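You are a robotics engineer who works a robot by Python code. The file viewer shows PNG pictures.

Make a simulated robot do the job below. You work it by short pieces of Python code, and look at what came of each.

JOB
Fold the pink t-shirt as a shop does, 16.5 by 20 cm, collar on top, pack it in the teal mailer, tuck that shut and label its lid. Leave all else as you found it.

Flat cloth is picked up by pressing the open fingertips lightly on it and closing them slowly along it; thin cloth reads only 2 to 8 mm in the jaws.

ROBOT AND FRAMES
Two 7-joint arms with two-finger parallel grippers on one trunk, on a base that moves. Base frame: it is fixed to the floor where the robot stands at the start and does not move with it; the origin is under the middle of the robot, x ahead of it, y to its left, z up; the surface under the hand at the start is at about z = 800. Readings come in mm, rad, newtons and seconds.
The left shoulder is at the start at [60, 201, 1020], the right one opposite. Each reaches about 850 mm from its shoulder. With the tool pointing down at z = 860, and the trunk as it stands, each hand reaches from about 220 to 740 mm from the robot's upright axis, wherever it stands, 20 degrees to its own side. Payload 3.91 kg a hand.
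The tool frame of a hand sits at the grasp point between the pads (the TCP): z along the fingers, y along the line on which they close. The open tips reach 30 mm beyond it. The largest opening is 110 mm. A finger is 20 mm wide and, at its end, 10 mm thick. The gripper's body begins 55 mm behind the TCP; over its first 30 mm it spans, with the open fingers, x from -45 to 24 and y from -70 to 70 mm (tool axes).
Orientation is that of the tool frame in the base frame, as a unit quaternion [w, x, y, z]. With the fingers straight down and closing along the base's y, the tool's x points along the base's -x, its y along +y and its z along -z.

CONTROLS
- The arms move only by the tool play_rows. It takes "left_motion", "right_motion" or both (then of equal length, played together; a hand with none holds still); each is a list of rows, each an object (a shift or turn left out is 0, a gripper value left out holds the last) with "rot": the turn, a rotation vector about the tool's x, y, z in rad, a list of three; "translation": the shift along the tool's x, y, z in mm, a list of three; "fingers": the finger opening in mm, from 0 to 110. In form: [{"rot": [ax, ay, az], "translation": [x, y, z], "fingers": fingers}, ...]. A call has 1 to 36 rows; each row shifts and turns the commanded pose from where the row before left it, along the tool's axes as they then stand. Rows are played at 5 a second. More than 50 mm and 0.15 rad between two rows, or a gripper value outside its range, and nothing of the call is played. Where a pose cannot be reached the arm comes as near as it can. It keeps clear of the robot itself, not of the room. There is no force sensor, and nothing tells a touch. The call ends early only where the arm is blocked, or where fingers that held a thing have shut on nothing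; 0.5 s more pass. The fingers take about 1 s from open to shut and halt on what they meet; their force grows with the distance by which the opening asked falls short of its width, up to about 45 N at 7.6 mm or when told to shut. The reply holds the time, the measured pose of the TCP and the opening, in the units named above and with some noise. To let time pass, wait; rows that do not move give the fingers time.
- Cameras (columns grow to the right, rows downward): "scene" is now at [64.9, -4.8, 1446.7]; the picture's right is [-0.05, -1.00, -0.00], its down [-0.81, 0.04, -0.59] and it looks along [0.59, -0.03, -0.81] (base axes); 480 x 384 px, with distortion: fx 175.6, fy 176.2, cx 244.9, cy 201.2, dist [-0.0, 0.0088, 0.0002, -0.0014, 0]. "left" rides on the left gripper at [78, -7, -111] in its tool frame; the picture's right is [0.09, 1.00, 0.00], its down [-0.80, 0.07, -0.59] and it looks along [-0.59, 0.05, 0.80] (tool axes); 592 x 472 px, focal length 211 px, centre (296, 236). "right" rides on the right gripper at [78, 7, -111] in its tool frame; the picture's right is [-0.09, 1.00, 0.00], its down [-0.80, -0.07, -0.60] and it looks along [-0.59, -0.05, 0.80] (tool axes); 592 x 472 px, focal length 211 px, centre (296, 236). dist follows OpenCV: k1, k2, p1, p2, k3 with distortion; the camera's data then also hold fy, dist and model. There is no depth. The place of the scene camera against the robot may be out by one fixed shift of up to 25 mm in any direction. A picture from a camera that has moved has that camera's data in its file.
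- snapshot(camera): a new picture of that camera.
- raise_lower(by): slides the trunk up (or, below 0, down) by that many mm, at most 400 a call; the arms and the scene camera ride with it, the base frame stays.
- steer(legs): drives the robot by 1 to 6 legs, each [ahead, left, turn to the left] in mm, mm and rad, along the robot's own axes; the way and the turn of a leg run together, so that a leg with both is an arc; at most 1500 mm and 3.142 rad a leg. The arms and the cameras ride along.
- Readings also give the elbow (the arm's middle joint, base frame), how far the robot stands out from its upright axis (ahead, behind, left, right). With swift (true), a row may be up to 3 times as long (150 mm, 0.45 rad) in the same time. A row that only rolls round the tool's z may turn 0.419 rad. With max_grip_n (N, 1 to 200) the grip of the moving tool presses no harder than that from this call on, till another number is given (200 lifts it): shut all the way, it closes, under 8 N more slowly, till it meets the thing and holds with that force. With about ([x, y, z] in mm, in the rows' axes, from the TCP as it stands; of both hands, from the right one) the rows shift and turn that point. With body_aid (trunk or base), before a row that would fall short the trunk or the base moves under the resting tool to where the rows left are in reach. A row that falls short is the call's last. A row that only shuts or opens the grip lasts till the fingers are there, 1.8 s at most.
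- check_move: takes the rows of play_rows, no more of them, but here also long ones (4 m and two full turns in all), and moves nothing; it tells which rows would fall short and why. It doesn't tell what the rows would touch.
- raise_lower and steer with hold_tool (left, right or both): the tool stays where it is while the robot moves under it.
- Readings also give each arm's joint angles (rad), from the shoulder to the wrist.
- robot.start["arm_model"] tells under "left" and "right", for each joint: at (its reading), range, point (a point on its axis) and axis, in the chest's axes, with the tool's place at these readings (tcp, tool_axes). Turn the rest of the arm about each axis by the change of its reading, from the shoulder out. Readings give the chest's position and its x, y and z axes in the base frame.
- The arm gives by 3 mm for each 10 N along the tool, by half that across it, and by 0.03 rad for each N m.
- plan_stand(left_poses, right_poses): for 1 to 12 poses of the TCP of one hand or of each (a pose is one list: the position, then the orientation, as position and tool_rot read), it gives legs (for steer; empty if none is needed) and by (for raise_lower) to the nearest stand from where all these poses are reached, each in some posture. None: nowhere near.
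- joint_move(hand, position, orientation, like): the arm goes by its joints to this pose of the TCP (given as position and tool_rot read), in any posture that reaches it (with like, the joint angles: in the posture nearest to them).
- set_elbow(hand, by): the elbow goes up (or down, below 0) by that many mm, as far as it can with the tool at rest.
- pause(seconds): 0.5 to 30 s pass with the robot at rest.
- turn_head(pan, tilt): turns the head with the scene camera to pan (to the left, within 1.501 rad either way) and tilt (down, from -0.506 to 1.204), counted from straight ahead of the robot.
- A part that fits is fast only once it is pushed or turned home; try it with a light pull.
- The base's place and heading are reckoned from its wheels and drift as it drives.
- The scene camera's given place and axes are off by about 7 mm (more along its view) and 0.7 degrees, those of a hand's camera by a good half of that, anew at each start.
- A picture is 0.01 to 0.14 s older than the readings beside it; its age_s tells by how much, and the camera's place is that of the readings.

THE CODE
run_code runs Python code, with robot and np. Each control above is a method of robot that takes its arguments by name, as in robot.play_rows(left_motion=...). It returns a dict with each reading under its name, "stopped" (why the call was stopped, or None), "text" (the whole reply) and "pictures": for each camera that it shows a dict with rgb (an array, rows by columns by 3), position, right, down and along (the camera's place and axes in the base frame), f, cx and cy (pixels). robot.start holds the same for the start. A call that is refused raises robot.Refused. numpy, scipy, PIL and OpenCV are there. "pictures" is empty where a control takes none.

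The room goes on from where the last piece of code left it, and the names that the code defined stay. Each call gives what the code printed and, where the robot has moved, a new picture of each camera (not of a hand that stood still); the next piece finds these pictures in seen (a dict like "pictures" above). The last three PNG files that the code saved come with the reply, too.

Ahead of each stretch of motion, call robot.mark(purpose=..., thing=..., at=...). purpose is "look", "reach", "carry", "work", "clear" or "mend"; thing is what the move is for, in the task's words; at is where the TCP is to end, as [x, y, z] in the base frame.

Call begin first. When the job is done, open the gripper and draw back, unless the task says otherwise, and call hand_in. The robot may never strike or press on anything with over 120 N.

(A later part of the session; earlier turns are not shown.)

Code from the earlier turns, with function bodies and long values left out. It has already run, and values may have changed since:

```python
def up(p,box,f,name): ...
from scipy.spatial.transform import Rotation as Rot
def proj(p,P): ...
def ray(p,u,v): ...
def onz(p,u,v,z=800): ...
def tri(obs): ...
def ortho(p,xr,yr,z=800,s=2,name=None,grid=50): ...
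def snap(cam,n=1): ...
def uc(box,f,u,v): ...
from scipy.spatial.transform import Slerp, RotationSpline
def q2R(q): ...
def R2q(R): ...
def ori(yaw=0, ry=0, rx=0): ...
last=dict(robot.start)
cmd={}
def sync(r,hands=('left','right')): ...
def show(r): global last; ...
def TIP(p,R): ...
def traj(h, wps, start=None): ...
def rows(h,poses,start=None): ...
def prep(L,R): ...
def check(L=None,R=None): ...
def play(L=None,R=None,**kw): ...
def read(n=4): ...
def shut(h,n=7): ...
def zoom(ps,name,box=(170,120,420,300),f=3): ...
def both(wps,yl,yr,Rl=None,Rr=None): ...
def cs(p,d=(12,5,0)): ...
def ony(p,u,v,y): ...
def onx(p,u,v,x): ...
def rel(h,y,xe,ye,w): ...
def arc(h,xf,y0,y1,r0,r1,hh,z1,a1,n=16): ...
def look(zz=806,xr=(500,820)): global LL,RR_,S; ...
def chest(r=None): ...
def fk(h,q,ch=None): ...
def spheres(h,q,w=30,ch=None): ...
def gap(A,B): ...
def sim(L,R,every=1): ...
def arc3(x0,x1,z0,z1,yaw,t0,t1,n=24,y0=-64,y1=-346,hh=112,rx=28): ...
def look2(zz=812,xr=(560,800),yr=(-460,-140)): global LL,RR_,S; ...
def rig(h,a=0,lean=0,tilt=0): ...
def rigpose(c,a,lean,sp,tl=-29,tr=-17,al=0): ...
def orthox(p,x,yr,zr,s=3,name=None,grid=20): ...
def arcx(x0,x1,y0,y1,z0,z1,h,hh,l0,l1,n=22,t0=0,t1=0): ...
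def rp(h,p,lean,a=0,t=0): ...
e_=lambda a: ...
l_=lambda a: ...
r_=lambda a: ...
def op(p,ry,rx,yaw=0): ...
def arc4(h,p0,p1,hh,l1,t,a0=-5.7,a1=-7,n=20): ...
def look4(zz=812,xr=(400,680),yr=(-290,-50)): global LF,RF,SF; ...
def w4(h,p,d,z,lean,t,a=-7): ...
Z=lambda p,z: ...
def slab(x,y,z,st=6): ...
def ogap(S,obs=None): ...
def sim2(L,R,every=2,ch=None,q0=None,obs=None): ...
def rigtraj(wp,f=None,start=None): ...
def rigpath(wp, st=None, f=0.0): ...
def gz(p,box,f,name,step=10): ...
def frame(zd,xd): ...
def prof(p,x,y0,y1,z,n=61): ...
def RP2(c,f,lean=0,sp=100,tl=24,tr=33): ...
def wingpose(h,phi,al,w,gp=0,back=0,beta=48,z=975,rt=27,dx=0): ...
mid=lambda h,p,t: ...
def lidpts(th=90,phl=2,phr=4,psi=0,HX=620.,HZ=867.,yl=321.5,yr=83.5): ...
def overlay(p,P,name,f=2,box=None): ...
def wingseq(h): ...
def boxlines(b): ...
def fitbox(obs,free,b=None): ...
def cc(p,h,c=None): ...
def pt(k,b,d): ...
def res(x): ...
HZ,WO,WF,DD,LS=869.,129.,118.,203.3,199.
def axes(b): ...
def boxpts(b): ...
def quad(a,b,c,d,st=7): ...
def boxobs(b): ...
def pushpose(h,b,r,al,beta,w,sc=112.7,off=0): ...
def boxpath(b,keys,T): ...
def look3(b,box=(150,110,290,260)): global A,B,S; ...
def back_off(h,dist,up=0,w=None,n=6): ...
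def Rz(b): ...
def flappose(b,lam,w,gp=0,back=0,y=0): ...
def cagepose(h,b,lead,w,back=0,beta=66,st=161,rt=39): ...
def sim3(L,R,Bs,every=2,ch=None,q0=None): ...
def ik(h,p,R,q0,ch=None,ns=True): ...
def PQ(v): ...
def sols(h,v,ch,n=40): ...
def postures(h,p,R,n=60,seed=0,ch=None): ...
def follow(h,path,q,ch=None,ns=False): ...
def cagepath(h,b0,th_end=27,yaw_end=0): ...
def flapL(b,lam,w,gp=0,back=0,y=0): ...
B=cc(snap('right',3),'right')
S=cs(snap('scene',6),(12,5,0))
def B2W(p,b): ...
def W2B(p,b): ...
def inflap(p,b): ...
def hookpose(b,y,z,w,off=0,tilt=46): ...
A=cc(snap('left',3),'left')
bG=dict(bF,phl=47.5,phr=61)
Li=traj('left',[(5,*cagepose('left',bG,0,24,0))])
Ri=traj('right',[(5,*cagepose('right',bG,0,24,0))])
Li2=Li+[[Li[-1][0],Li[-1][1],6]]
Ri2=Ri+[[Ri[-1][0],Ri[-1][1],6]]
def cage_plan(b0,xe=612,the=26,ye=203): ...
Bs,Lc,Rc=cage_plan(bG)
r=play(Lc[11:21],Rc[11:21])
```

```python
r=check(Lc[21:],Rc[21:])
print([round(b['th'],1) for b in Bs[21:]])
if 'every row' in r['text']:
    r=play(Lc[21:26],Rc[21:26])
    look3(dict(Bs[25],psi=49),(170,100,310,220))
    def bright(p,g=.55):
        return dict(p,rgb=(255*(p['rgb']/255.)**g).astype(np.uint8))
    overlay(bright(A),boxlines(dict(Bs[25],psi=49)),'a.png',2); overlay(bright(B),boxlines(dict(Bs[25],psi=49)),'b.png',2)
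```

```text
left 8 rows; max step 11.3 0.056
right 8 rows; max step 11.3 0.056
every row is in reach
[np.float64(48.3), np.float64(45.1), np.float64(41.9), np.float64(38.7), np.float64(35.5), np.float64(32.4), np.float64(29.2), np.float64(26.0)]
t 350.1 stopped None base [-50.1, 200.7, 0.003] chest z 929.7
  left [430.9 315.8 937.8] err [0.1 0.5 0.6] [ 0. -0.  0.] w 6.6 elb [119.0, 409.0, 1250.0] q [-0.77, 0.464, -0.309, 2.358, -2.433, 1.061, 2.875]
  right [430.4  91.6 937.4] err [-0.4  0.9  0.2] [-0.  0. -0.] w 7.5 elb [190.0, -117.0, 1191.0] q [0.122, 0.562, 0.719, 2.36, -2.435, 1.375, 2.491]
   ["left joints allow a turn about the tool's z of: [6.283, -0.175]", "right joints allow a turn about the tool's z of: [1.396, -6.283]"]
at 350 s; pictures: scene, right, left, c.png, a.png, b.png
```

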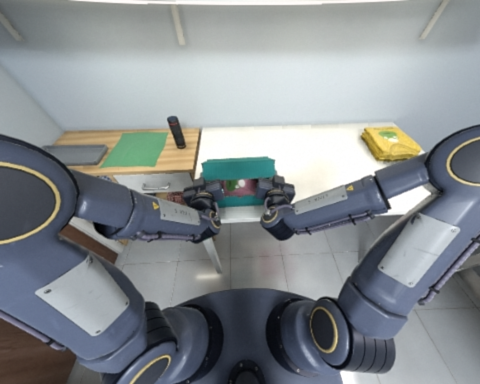

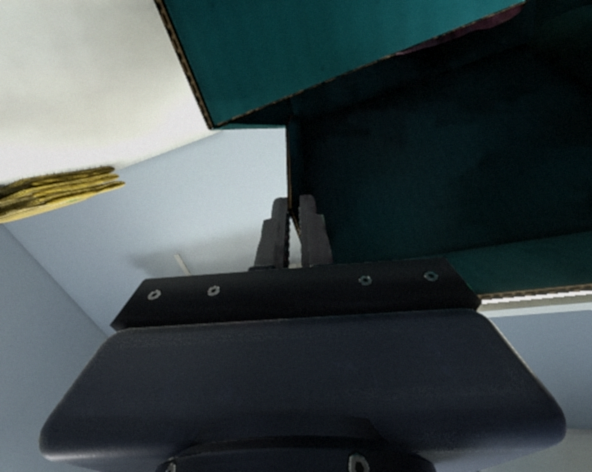

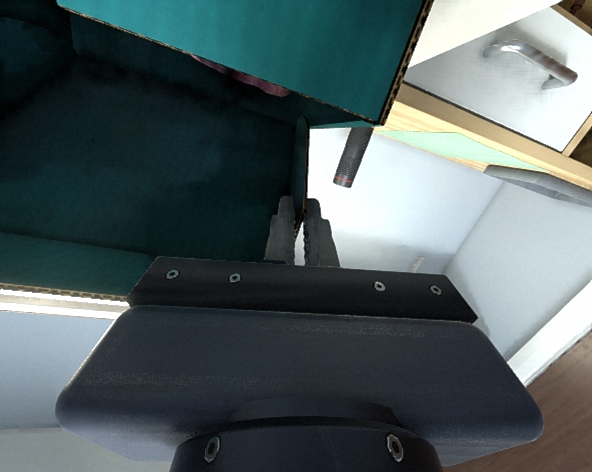

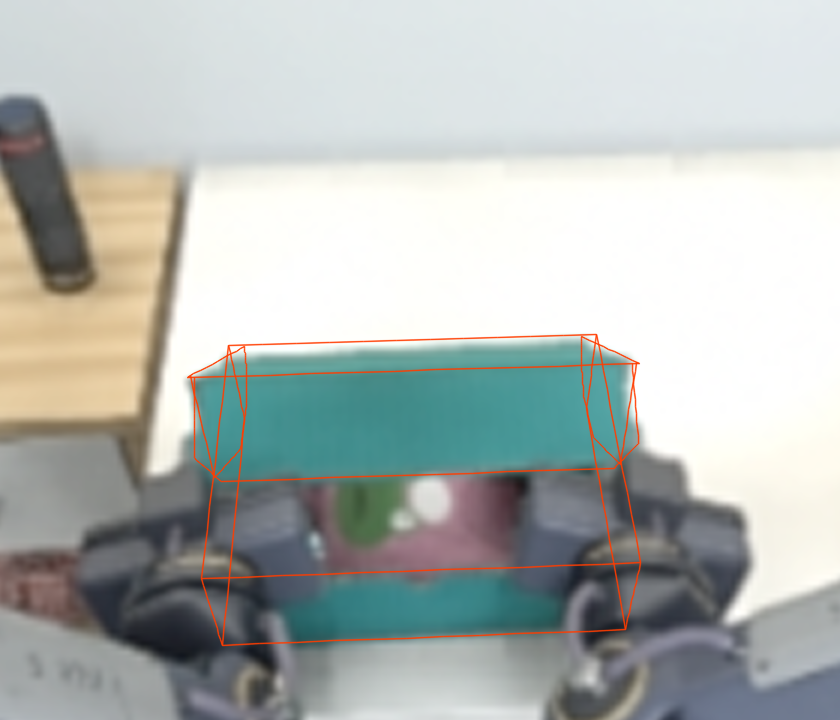

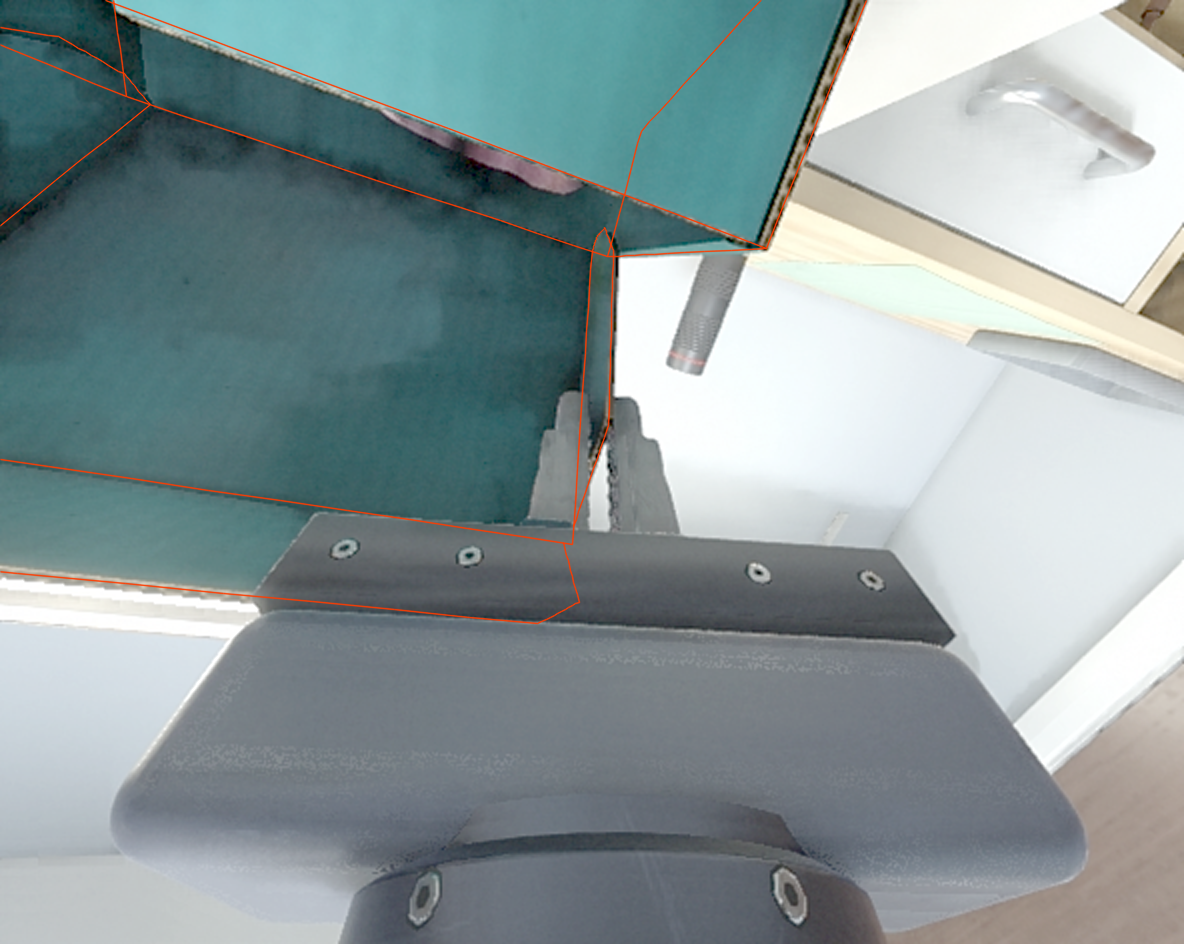

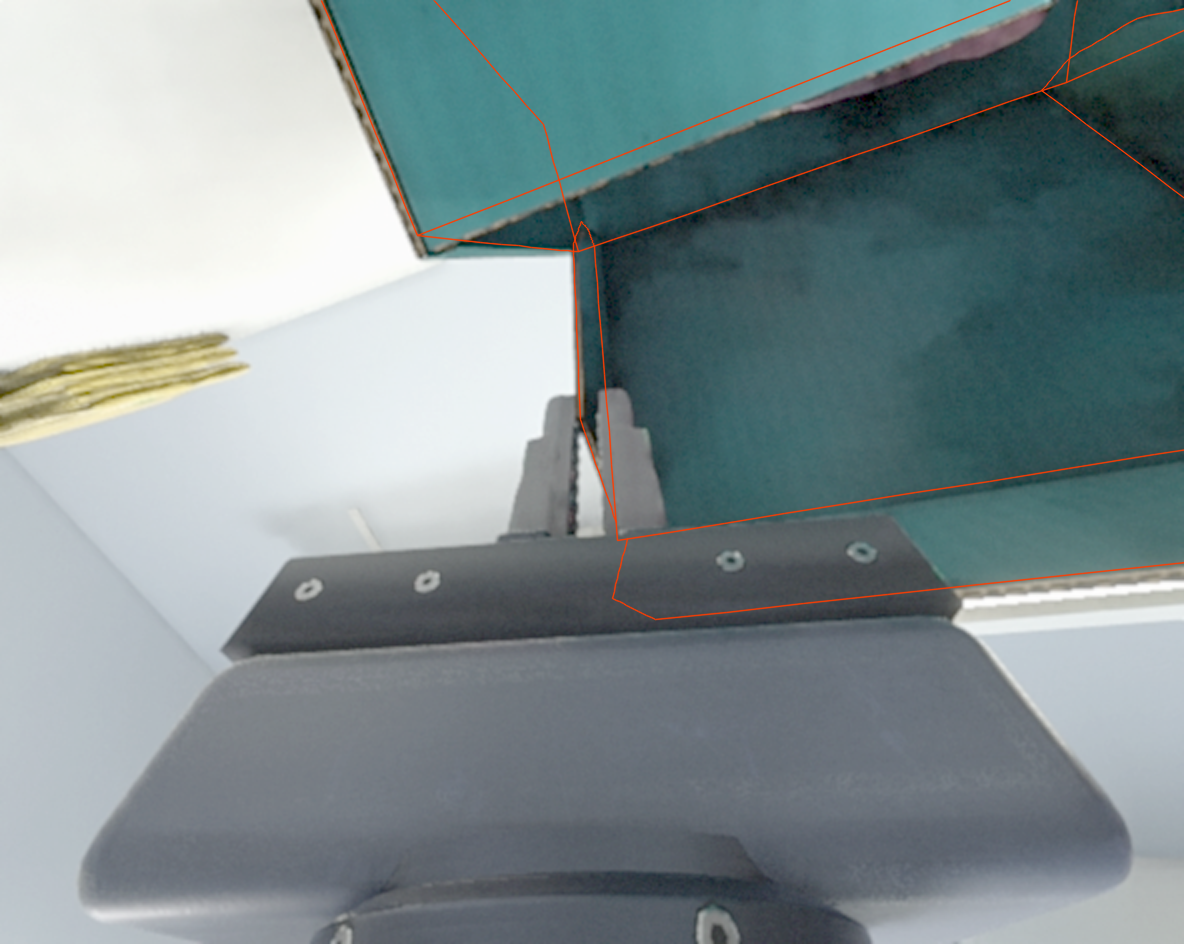

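```python
r=check(Lc[26:],Rc[26:])
def look3b(b,box=(170,100,310,220),g=.6):
    global A,B,S
    A=cc(snap('left',3),'left'); B=cc(snap('right',3),'right'); S=cs(snap('scene',6),(12,5,0))
    overlay(bright(A,g),boxlines(b),'a.png',2); overlay(bright(B,g),boxlines(b),'b.png',2); overlay(S,boxlines(b),'c.png',6,box)
if 'every row' in r['text']:
    r=play(Lc[26:],Rc[26:])
    bH=dict(Bs[-1],psi=48.5)
    look3b(bH)
```

```text
left 3 rows; max step 11.0 0.056
right 3 rows; max step 11.0 0.056
every row is in reach
t 351.2 stopped None base [-50.1, 200.7, 0.003] chest z 929.0
  left [420.7 315.9 906.2] err [0.2 0.6 0.3] [ 0. -0.  0.] w 6.6 elb [202.0, 406.0, 1207.0] q [-0.457, 0.686, -0.016, 2.417, -2.597, 1.527, 3.0]
  right [420.3  91.7 906.6] err [-0.2  1.   0.7] [-0. -0. -0.] w 7.5 elb [253.0, -98.0, 1144.0] q [0.087, 0.798, 0.59, 2.419, -2.721, 1.726, 2.628]
   ["left joints allow a turn about the tool's z of: [5.411, -0.698]", "right joints allow a turn about the tool's z of: [0.698, -6.283]"]
at 351 s; pictures: scene, right, left, a.png, b.png, c.png
```

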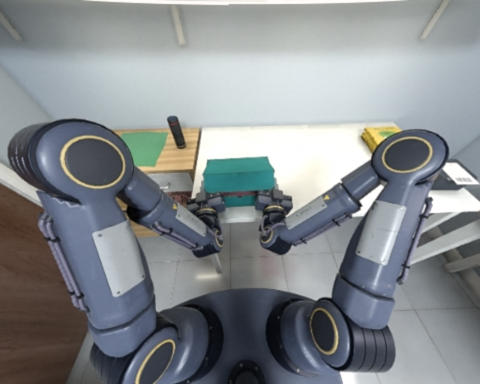

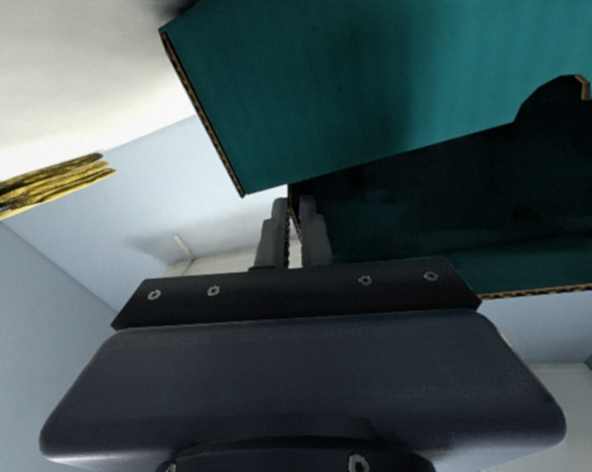

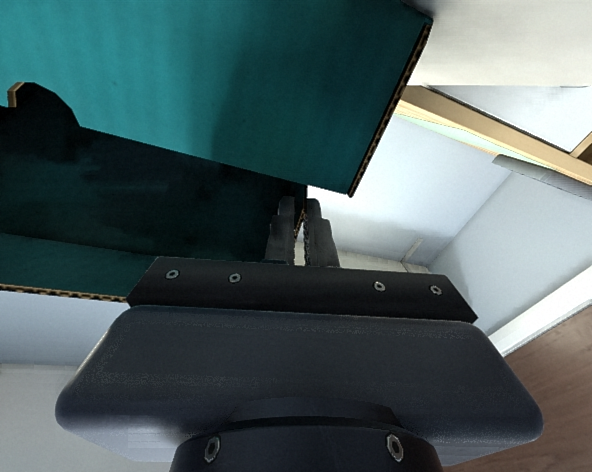

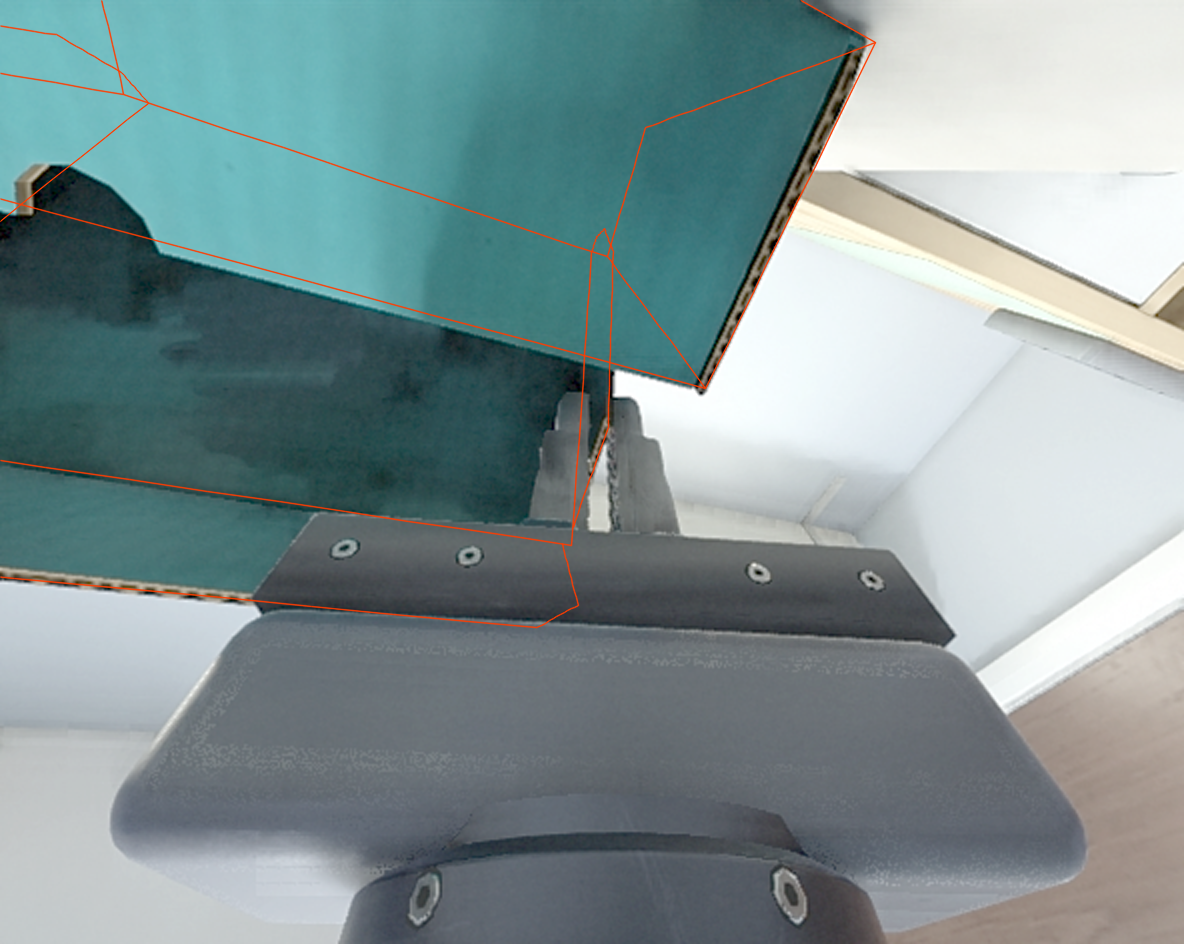

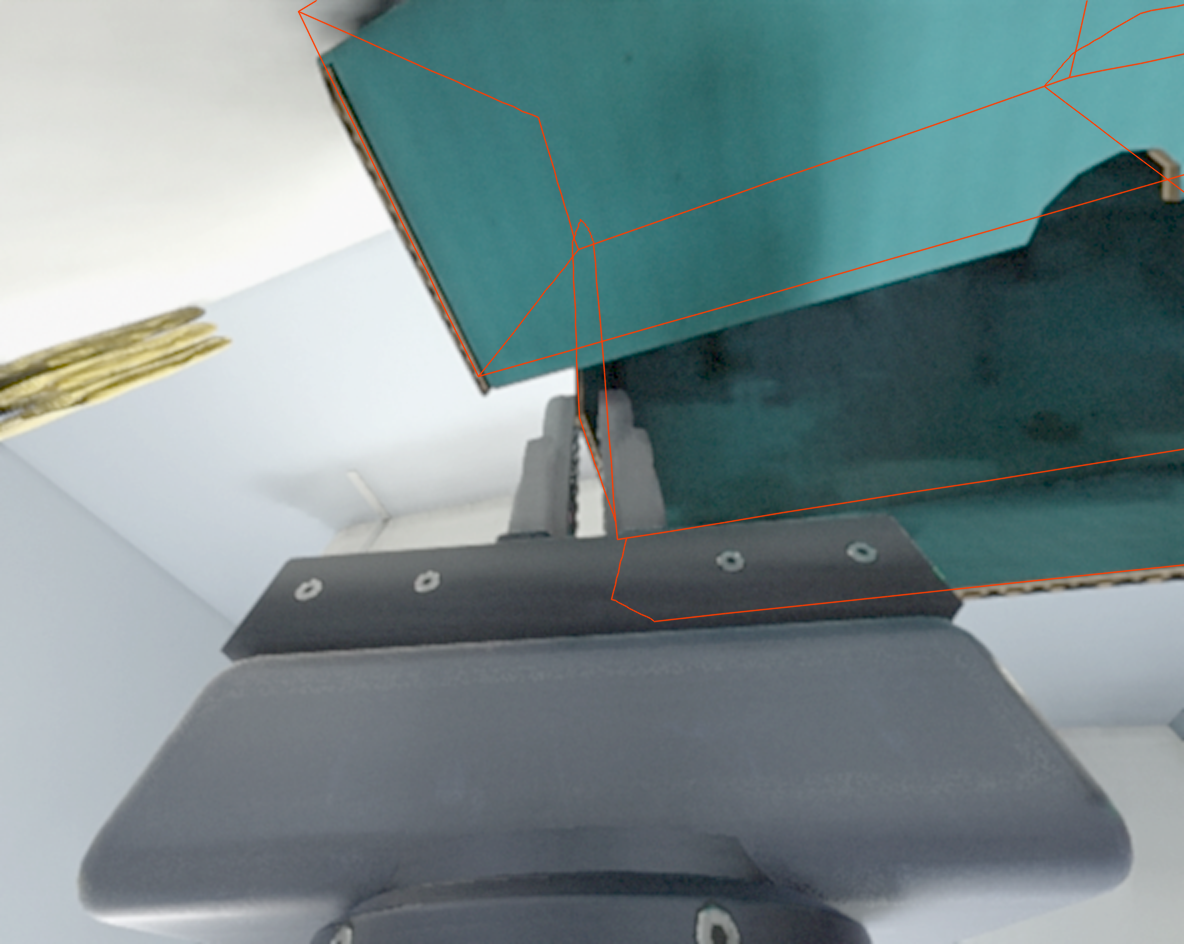

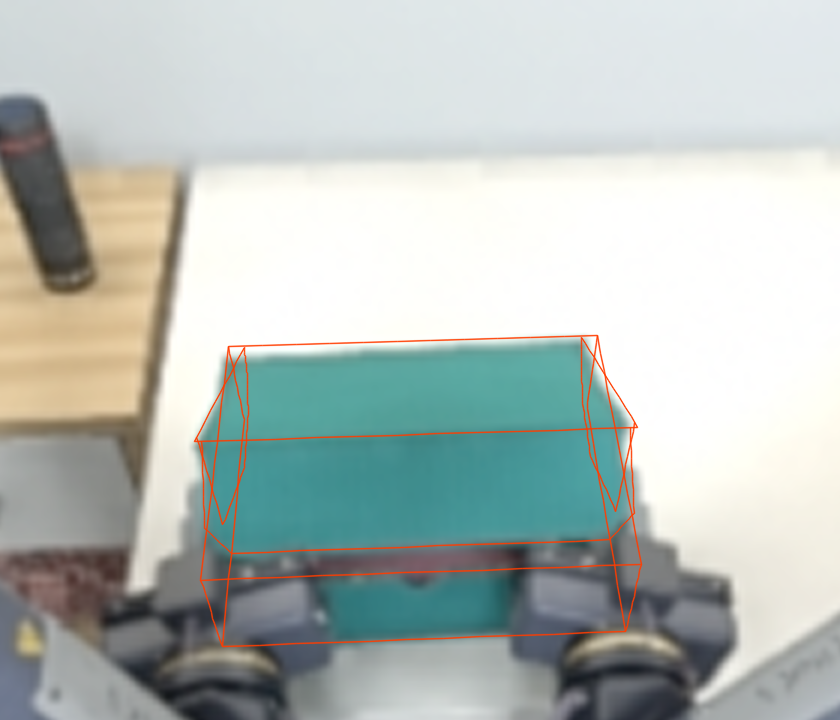

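```python
obs=[(A,'ftL',351,196.5,1),(A,'fbL',434,21,.6),(B,'ftR',242.5,197,1),(B,'fbR',159,31,.6),(S,'btR',268,157,.5),(S,'btL',207,159.5,.5)]
b4=fitbox(obs,['x','y','yaw'],bH)
b5=fitbox(obs,['x','y','yaw','rol','dz'],dict(bH,rol=0,dz=0))
b6=fitbox(obs,['x','y','yaw','rol','dz','pit'],dict(bH,rol=0,dz=0,pit=0))
for k in('ftL','ftR','fbL','fbR','bbL','bbR'): print(k,boxpts(b5)[k].round(1),boxpts(b6)[k].round(1))
# notch corners seen by both cameras
print(tri([(A,80,126.5),(B,592,99)]))
print(tri([(A,8,106),(B,514,122.5)]))
gz(bright(B),(120,0,360,240),4,'b.png',20); gz(bright(A),(260,0,500,240),4,'a.png',20)
```

```text
{'x': 613.9, 'y': 207.3, 'yaw': 1.9, 'th': 26.0, 'phl': 95.0, 'phr': 95.0, 'psi': 48.5, 'lead': 9.0}
ftL(-1.5,-2.1) fbL(1.1,-3.0) ftR(-3.8,-12.6) fbR(-2.6,-10.5) btR(-0.1,-1.3) btL(-0.2,-0.9)
{'x': 611.9, 'y': 203.8, 'yaw': 0.9, 'th': 26.0, 'phl': 95.0, 'phr': 95.0, 'psi': 48.5, 'lead': 9.0, 'rol': -1.0, 'dz': 3.4}
ftL(-0.0,0.2) fbL(-0.1,-0.2) ftR(0.7,-0.3) fbR(-0.7,0.1) btR(0.3,-1.5) btL(0.0,-1.1)
{'x': 611.9, 'y': 203.8, 'yaw': 0.9, 'th': 26.0, 'phl': 95.0, 'phr': 95.0, 'psi': 48.5, 'lead': 9.0, 'rol': -1.0, 'dz': 3.2, 'pit': 0.1}
ftL(-0.1,0.2) fbL(-0.1,-0.1) ftR(0.7,-0.3) fbR(-0.8,0.1) btR(0.3,-1.5) btL(0.0,-1.0)
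ftL [406.7 330.9 870.1] [406.7 330.9 870.1]
ftR [410.6  73.  874.7] [410.6  73.  874.8]
fbL [406.7 329.7 801.1] [406.7 329.7 801.1]
fbR [410.6  71.7 805.8] [410.5  71.7 805.8]
bbL [611.5 332.7 801.1] [611.4 332.7 800.9]
bbR [615.4  74.8 805.8] [615.3  74.8 805.5]
(array([406.1, 213. , 871.3]), [array([0.1, 2.5]), array([ 0.2, -2.8])])
(array([406.7, 191.1, 871.6]), [array([0.4, 4.6]), array([-0. , -4.3])])
at 351 s; pictures: b.png, a.png
```

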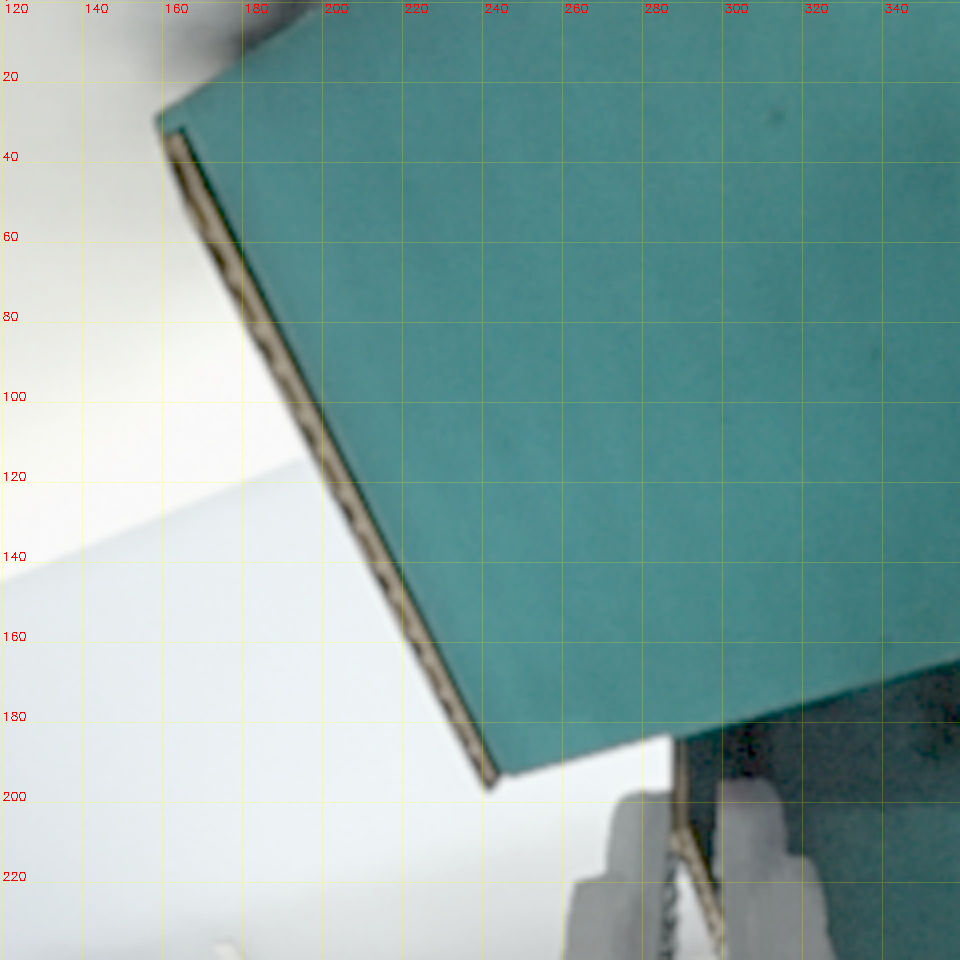

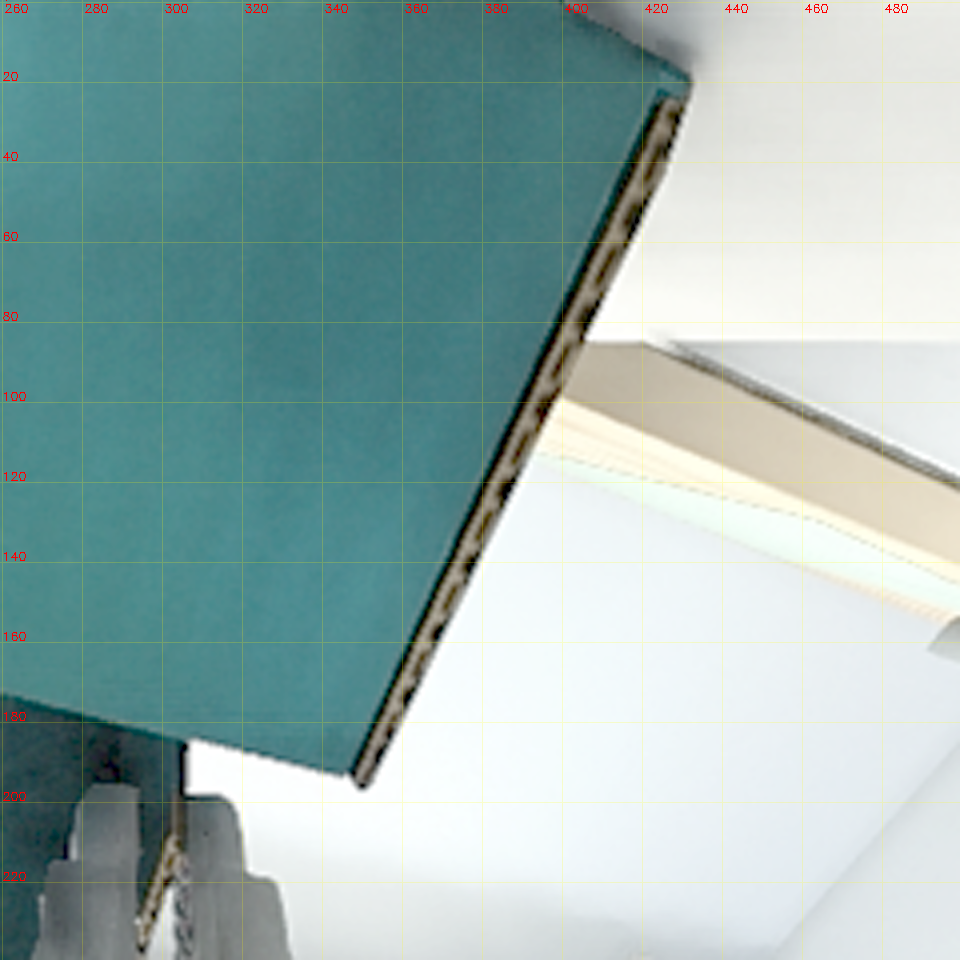

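```python
bH=dict(x=611.5,y=203.5,yaw=.5,th=26.,phl=91,phr=95,psi=48.5)
def hand_gap(v,obs,skip=()):
    p,R_,w=v; parts={'body':([-10.5,0,-70],[34.5,70,15]),'body2':([-5,0,-105],[35,68,20]),'cam':([84,0,-119],[18,18,18])}
    for sg,nm in((1,'f+'),(-1,'f-')):
        parts[nm]=([0,sg*(w/2+5.3),14],[10,5.3,16]); parts[nm+'r']=([0,sg*(w/2+9.5),-28.5],[10,9.5,26.5])
    out={}
    for k,Q in obs.items():
        if k in skip: continue
        X=R_.inv().apply(Q-p)
        for nm,(c,hs) in parts.items():
            d=np.abs(X-c)-hs; sd=(np.linalg.norm(np.maximum(d,0),axis=1)+np.minimum(d.max(1),0)).min()
            g='finger' if nm[0]=='f' else 'body'
            if g not in out or sd<out[g][0]: out[g]=(round(float(sd),1),nm,k)
    return out
def vgeom(b,r,w,ol=2.,of=1.5):
    s,n,Y=axes(b); ps=np.radians(b['psi']); f=s*np.cos(ps)+n*np.sin(ps); fo=s*np.sin(ps)-n*np.cos(ps)
    Lw=s*LS+f*r+fo*of; O=s*LS-n*ol; d=O-Lw; c=d@s; a=c+np.sqrt(c*c-d@d+w*w); return Lw,O-s*a,a
def vpose(b,r,w,y=0,up=0):
    Lw,U,a=vgeom(b,r,w); e=(U-Lw)/np.linalg.norm(U-Lw); zt=np.array([e[2],0,-e[0]])
    R_=frame(Rz(b).apply(zt),Rz(b).apply([0,1,0])); return [TIP(B2W((Lw+U)/2+[0,y,0]-zt*up,b),R_),R_,w]
def backpose(b,y,tilt,w,gapx=1,depth=20,up=0):
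    t=np.radians(tilt); zt=np.array([np.sin(t),0,-np.cos(t)]); xt=np.array([-np.cos(t),0,-np.sin(t)])
    R_=frame(Rz(b).apply(zt),Rz(b).apply(xt)); return [TIP(B2W(np.array([2.5+gapx,y,0])-xt*10+zt*(depth-up),b),R_),R_,w]
for ps in(48.5,60,75,90,106):
    b=dict(bH,psi=ps); v=vpose(b,33,42); print(ps,round(vgeom(b,33,42)[2],1),v[0].round(1),round(np.degrees(np.arcsin(-v[1].apply([0,0,1])[2])),1))
def SL(a,b,t): return Slerp([0,1],Rot.concatenate([a,b]))(t)
p,R_,w=cmd['left']; zt=R_.apply([0,0,1]); v0=vpose(bH,33,42,0,22)
a1=[p-zt*32+[0,3,0],R_,18]
Lh=[[p,R_,18]]+traj('left',[(3,a1[0],R_,18),(4,(378,372,940),SL(R_,v0[1],.2),18),(7,(385,320,1025),SL(R_,v0[1],.66),42),(6,v0[0],v0[1],42)])
for i,v in enumerate(Lh): v[2]=18 if i<10 else 42
r=check(Lh,None)
ob=boxobs(bH)
for i,v in enumerate(Lh): print(i,v[0].round(),hand_gap(v,ob))
q=sim3(Lh,[list(cmd['right'])]*len(Lh),[bH],3)
```

```text
48.5 10.2 [416.  201.8 978.6] 78.2
60 11.8 [414.4 201.8 974.3] 70.7
75 15.4 [415.  201.8 968.6] 63.1
90 21.7 [419.7 201.8 963.7] 59.6
106 32.1 [429.7 201.9 960.4] 61.6
left 21 rows; max step 27.4 0.142
every row is in reach
0 [421. 315. 906.] {'body': (1.7, 'body', 'flap'), 'finger': (3.8, 'f+', 'lwing')}
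1 [407. 315. 906.] {'body': (15.1, 'body', 'flap'), 'finger': (5.1, 'f+', 'lwing')}
2 [396. 315. 907.] {'body': (26.3, 'body', 'flap'), 'finger': (6.2, 'f+', 'lwing')}
3 [389. 315. 907.] {'body': (33.4, 'body', 'flap'), 'finger': (8.5, 'f-r', 'flap')}
4 [385. 324. 911.] {'body': (40.8, 'body', 'flap'), 'finger': (6.5, 'f-r', 'flap')}
5 [381. 344. 919.] {'body': (47.3, 'body', 'flap'), 'finger': (15.7, 'f-r', 'flap')}
6 [379. 363. 930.] {'body': (54.6, 'body', 'flap'), 'finger': (33.0, 'f-', 'lwing')}
7 [378. 372. 940.] {'body': (62.0, 'body', 'flap'), 'finger': (38.9, 'f-', 'flap')}
8 [378. 370. 952.] {'body': (70.0, 'body', 'flap'), 'finger': (34.9, 'f-', 'flap')}
9 [379. 366. 967.] {'body': (79.3, 'body', 'flap'), 'finger': (31.7, 'f-', 'flap')}
10 [380. 360. 983.] {'body': (89.9, 'body', 'flap'), 'finger': (25.5, 'f-', 'flap')}
11 [381. 351. 999.] {'body': (101.2, 'body', 'flap'), 'finger': (30.6, 'f-', 'flap')}
12 [ 382.  341. 1012.] {'body': (112.2, 'body', 'flap'), 'finger': (38.2, 'f-', 'flap')}
13 [ 383.  331. 1021.] {'body': (121.2, 'body', 'flap'), 'finger': (45.0, 'f-', 'flap')}
14 [ 385.  320. 1025.] {'body': (126.2, 'body', 'flap'), 'finger': (48.0, 'f-', 'flap')}
15 [ 387.  307. 1025.] {'body': (126.9, 'body', 'flap'), 'finger': (47.7, 'f-', 'flap')}
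16 [ 391.  291. 1024.] {'body': (126.8, 'body', 'flap'), 'finger': (46.7, 'f-', 'flap')}
17 [ 395.  272. 1021.] {'body': (124.0, 'body', 'lid'), 'finger': (43.2, 'f+', 'flap')}
18 [ 400.  250. 1017.] {'body': (119.5, 'body', 'flap'), 'finger': (37.4, 'f+', 'flap')}
19 [ 406.  227. 1010.] {'body': (112.4, 'body', 'flap'), 'finger': (29.5, 'f+', 'lid')}
20 [ 412.  202. 1000.] {'body': (102.3, 'body', 'lid'), 'finger': (19.7, 'f+', 'flap')}
0 (71, 'body', 'body') L (7, 'body', 'flap') (3, 'lwing') R (8, 'body', 'flap') (-2, 'rwing') e 0.0 0.0 [ 2.4 -2.6  1.5  3. ] [ 2.4 -2.7  1.7  2.6] top 0
3 (75, 'body', 'body') L (37, 'body', 'flap') (13, 'flap') R (8, 'body', 'flap') (-2, 'rwing') e 0.0 0.0 [ 2.5 -2.6  1.7  2.9] [ 2.4 -2.7  1.7  2.6] top 0
6 (140, 'body', 'body') L (56, 'body', 'flap') (34, 'lwing') R (8, 'body', 'flap') (-2, 'rwing') e 0.0 0.0 [ 2.6 -2.8  1.1  2.6] [ 2.4 -2.7  1.7  2.6] top 0
9 (164, 'body', 'body') L (81, 'body', 'flap') (34, 'flap') R (8, 'body', 'flap') (-2, 'rwing') e 0.02 0.0 [ 2.5 -2.9  0.3  2.4] [ 2.4 -2.7  1.7  2.6] top 0
12 (153, 'finger', 'body') L (115, 'body', 'flap') (42, 'flap') R (8, 'body', 'flap') (-2, 'rwing') e 0.0 0.0 [ 2.2 -2.5 -0.4  1.9] [ 2.4 -2.7  1.7  2.6] top 0
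15 (130, 'finger', 'body') L (130, 'body', 'flap') (50, 'flap') R (8, 'body', 'flap') (-2, 'rwing') e 0.0 0.0 [ 1.9 -2.8 -0.8  2. ] [ 2.4 -2.7  1.7  2.6] top 0
18 (84, 'finger', 'body') L (122, 'body', 'flap') (40, 'lid') R (8, 'body', 'flap') (-2, 'rwing') e 0.0 0.0 [ 1.6 -2.9 -1.1  1.9] [ 2.4 -2.7  1.7  2.6] top 0
20 (46, 'finger', 'body') L (103, 'body', 'flap') (21, 'lid') R (8, 'body', 'flap') (-2, 'rwing') e 0.0 0.0 [ 1.4 -2.9 -1.3  1.8] [ 2.4 -2.7  1.7  2.6] top 0
at 351 s; pictures: scene
```

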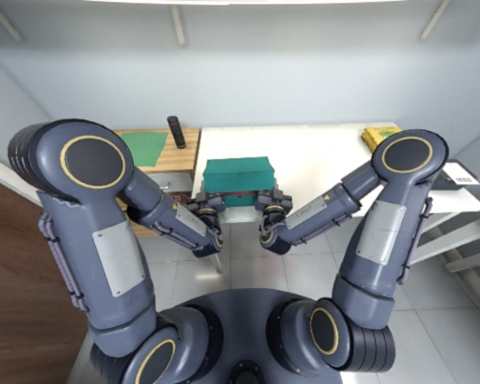

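```python
def dirv(pitch,yaw): 
    a,c=np.radians([pitch,yaw]); return np.array([np.cos(a)*np.cos(c),np.cos(a)*np.sin(c),-np.sin(a)])
def swing(R_,zn):
    z=R_.apply([0,0,1]); ax=np.cross(z,zn); return Rot.from_rotvec(ax/np.linalg.norm(ax)*np.arccos(z@zn))*R_
p,R_,w=cmd['left']; zt=R_.apply([0,0,1])
Ra=swing(SL(R_,v0[1],.2),dirv(14,24)); Rb_=swing(SL(R_,v0[1],.62),dirv(48,32))
Lh=[[p,R_,18]]+traj('left',[(3,p-zt*32+[0,3,0],R_,18),(5,(380,358,935),Ra,18),(7,(388,305,1015),Rb_,42),(7,v0[0],v0[1],42)])
for i,v in enumerate(Lh): v[2]=18 if i<12 else 42
r=check(Lh,None)
for i,v in enumerate(Lh): print(i,v[0].round(),hand_gap(v,ob))
q=sim3(Lh,[list(cmd['right'])]*len(Lh),[bH],2)
Q,em,mg=follow('left',Lh,last['left_joint angles']); print(Q[::3].round(2),em)
```

```text
left 23 rows; max step 19.3 0.171
every row is in reach
0 [421. 315. 906.] {'body': (1.7, 'body', 'flap'), 'finger': (3.8, 'f+', 'lwing')}
1 [407. 315. 906.] {'body': (15.3, 'body', 'flap'), 'finger': (5.1, 'f+', 'lwing')}
2 [395. 315. 907.] {'body': (26.8, 'body', 'flap'), 'finger': (6.3, 'f+', 'lwing')}
3 [389. 315. 907.] {'body': (33.4, 'body', 'flap'), 'finger': (8.5, 'f-r', 'flap')}
4 [386. 320. 910.] {'body': (31.1, 'body', 'flap'), 'finger': (7.7, 'f-r', 'flap')}
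5 [383. 330. 914.] {'body': (28.2, 'body', 'flap'), 'finger': (4.3, 'f-r', 'flap')}
6 [382. 343. 920.] {'body': (25.3, 'body', 'flap'), 'finger': (11.7, 'f-r', 'flap')}
7 [380. 354. 928.] {'body': (21.9, 'body', 'flap'), 'finger': (20.6, 'f-r', 'flap')}
8 [380. 358. 935.] {'body': (18.7, 'body', 'flap'), 'finger': (24.1, 'f-r', 'flap')}
9 [380. 356. 945.] {'body': (25.7, 'body', 'flap'), 'finger': (23.6, 'f-r', 'flap')}
10 [381. 352. 958.] {'body': (35.3, 'body', 'flap'), 'finger': (23.3, 'f-r', 'flap')}
11 [382. 344. 974.] {'body': (47.8, 'body', 'flap'), 'finger': (22.4, 'f-', 'flap')}
12 [383. 336. 989.] {'body': (61.7, 'body', 'flap'), 'finger': (12.1, 'f-', 'flap')}
13 [ 385.  326. 1002.] {'body': (75.4, 'body', 'flap'), 'finger': (19.5, 'f-', 'flap')}
14 [ 386.  315. 1011.] {'body': (85.5, 'body', 'flap'), 'finger': (27.1, 'f-', 'flap')}
15 [ 388.  305. 1015.] {'body': (87.3, 'body', 'flap'), 'finger': (29.8, 'f-', 'flap')}
16 [ 390.  294. 1015.] {'body': (93.5, 'body', 'flap'), 'finger': (30.8, 'f-', 'flap')}
17 [ 393.  282. 1015.] {'body': (99.6, 'body', 'flap'), 'finger': (31.4, 'f-', 'flap')}
18 [ 396.  268. 1014.] {'body': (105.2, 'body', 'flap'), 'finger': (31.8, 'f-', 'flap')}
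19 [ 399.  253. 1012.] {'body': (110.0, 'body', 'flap'), 'finger': (31.6, 'f-', 'flap')}
20 [ 403.  237. 1010.] {'body': (112.0, 'body', 'lid'), 'finger': (30.4, 'f-', 'flap')}
21 [ 407.  220. 1006.] {'body': (108.1, 'body', 'lid'), 'finger': (26.6, 'f+', 'flap')}
22 [ 412.  202. 1000.] {'body': (102.3, 'body', 'lid'), 'finger': (19.7, 'f+', 'flap')}
0 (71, 'body', 'body') L (7, 'body', 'flap') (3, 'lwing') R (8, 'body', 'flap') (-2, 'rwing') e 0.0 0.0 [ 2.4 -2.6  1.5  3. ] [ 2.4 -2.7  1.7  2.6] top 0
2 (73, 'body', 'body') L (30, 'body', 'flap') (8, 'lwing') R (8, 'body', 'flap') (-2, 'rwing') e 0.0 0.0 [ 2.5 -2.6  1.7  2.9] [ 2.4 -2.7  1.7  2.6] top 0
4 (76, 'body', 'body') L (35, 'body', 'flap') (11, 'flap') R (8, 'body', 'flap') (-2, 'rwing') e 0.0 0.0 [ 2.5 -2.5  1.7  2.7] [ 2.4 -2.7  1.7  2.6] top 0
6 (88, 'fore', 'fore') L (32, 'body', 'flap') (17, 'flap') R (8, 'body', 'flap') (-2, 'rwing') e 0.0 0.0 [ 2.5 -2.3  1.6  2.5] [ 2.4 -2.7  1.7  2.6] top 0
8 (85, 'fore', 'fore') L (25, 'body', 'flap') (27, 'flap') R (8, 'body', 'flap') (-2, 'rwing') e 0.0 0.0 [ 2.4 -2.1  1.6  2.2] [ 2.4 -2.7  1.7  2.6] top 0
10 (101, 'body', 'body') L (40, 'body', 'flap') (27, 'flap') R (8, 'body', 'flap') (-2, 'rwing') e 0.0 0.0 [ 2.3 -1.8  1.3  1.7] [ 2.4 -2.7  1.7  2.6] top 0
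12 (99, 'body', 'body') L (67, 'body', 'flap') (13, 'flap') R (8, 'body', 'flap') (-2, 'rwing') e 0.0 0.0 [ 2.2 -1.5  1.2  1.1] [ 2.4 -2.7  1.7  2.6] top 0
14 (96, 'body', 'body') L (92, 'body', 'flap') (28, 'flap') R (8, 'body', 'flap') (-2, 'rwing') e 0.0 0.0 [ 1.9 -1.3  1.4  0.6] [ 2.4 -2.7  1.7  2.6] top 0
16 (92, 'body', 'body') L (100, 'body', 'flap') (33, 'flap') R (8, 'body', 'flap') (-2, 'rwing') e 0.0 0.0 [ 1.8 -1.1  1.4  0.3] [ 2.4 -2.7  1.7  2.6] top 0
18 (92, 'body', 'body') L (110, 'body', 'flap') (33, 'flap') R (8, 'body', 'flap') (-2, 'rwing') e 0.0 0.0 [ 1.7 -1.   1.4  0. ] [ 2.4 -2.7  1.7  2.6] top 0
20 (73, 'finger', 'body') L (113, 'body', 'lid') (31, 'flap') R (8, 'body', 'flap') (-2, 'rwing') e 0.0 0.0 [ 1.6 -0.9  1.4 -0.3] [ 2.4 -2.7  1.7  2.6] top 0
22 (46, 'finger', 'body') L (103, 'body', 'flap') (21, 'lid') R (8, 'body', 'flap') (-2, 'rwing') e 0.0 0.0 [ 1.4 -0.9  1.5 -0.5] [ 2.4 -2.7  1.7  2.6] top 0
[[-0.5  0.7 -0.   2.4 -2.6  1.5  3. ]
 [-0.5  0.7  0.1  2.5 -2.5  1.6  3. ]
 [-0.5  0.5  0.1  2.5 -2.2  1.4  2.6]
 [-0.6  0.3  0.1  2.4 -1.9  1.2  2.1]
 [-0.6  0.2  0.1  2.1 -1.4  1.1  1.1]
 [-0.6  0.3  0.2  1.8 -1.1  1.3  0.4]
 [-0.5  0.3  0.3  1.7 -0.8  1.2 -0.1]
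 [-0.4  0.5  0.3  1.5 -0.6  1.3 -0.6]] 0.0009786655822349806
at 351 s; pictures: scene
```

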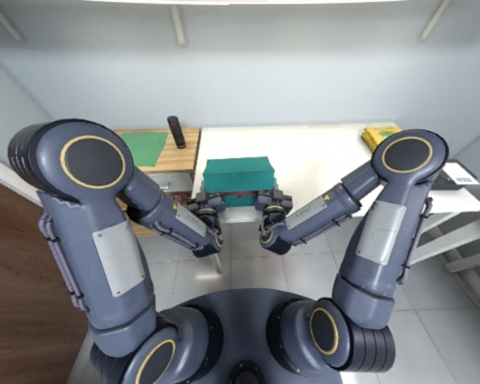

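```python
Lh=[[p,R_,18]]+traj('left',[(3,p-zt*36+[0,3,-2],R_,18),(6,(373,362,930),Ra,18),(8,(385,306,1022),Rb_,42),(7,v0[0],v0[1],42)])
for i,v in enumerate(Lh): v[2]=18 if i<15 else 42
r=check(Lh,None)
g=[hand_gap(v,ob) for v in Lh]; print([x['finger'][0] for x in g],[x['body'][0] for x in g])
if 'every row' in r['text']:
    robot.mark(purpose='reach',thing="the front edge of the mailer's lid",at=[float(a) for a in v0[0]])
    r=play(Lh,None)
    look3b(bH)
```

```text
left 25 rows; max step 20.5 0.149
every row is in reach
[3.8, 5.1, 7.5, 10.5, 11.0, 9.4, 11.6, 19.7, 26.8, 29.3, 29.1, 27.4, 29.5, 26.2, 28.7, 28.1, 35.3, 37.5, 38.2, 38.5, 38.4, 37.4, 34.8, 29.2, 19.7] [1.7, 16.8, 29.8, 37.3, 36.2, 34.5, 32.3, 29.9, 27.0, 23.7, 28.9, 36.5, 46.7, 59.1, 72.4, 84.8, 93.7, 95.0, 101.0, 106.7, 111.8, 115.7, 116.5, 110.7, 102.3]
t 356.9 stopped None base [-50.1, 200.8, 0.003] chest z 928.8
  left [412.1 202.3 999.5] err [ 0.6  0.5 -0.7] [-0. -0.  0.] w 41.7 elb [167.0, 441.0, 1226.0] q [-0.412, 0.531, 0.391, 1.424, -0.606, 1.356, -0.672]
  right [420.3  91.  906.2] err [-0.2  0.3  0.3] [-0. -0. -0.] w 6.6 elb [253.0, -98.0, 1144.0] q [0.087, 0.798, 0.592, 2.417, -2.716, 1.73, 2.63]
   ["left joints allow a turn about the tool's z of: [2.443, -4.887]"]
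at 357 s; pictures: scene, left, a.png, b.png, c.png
```

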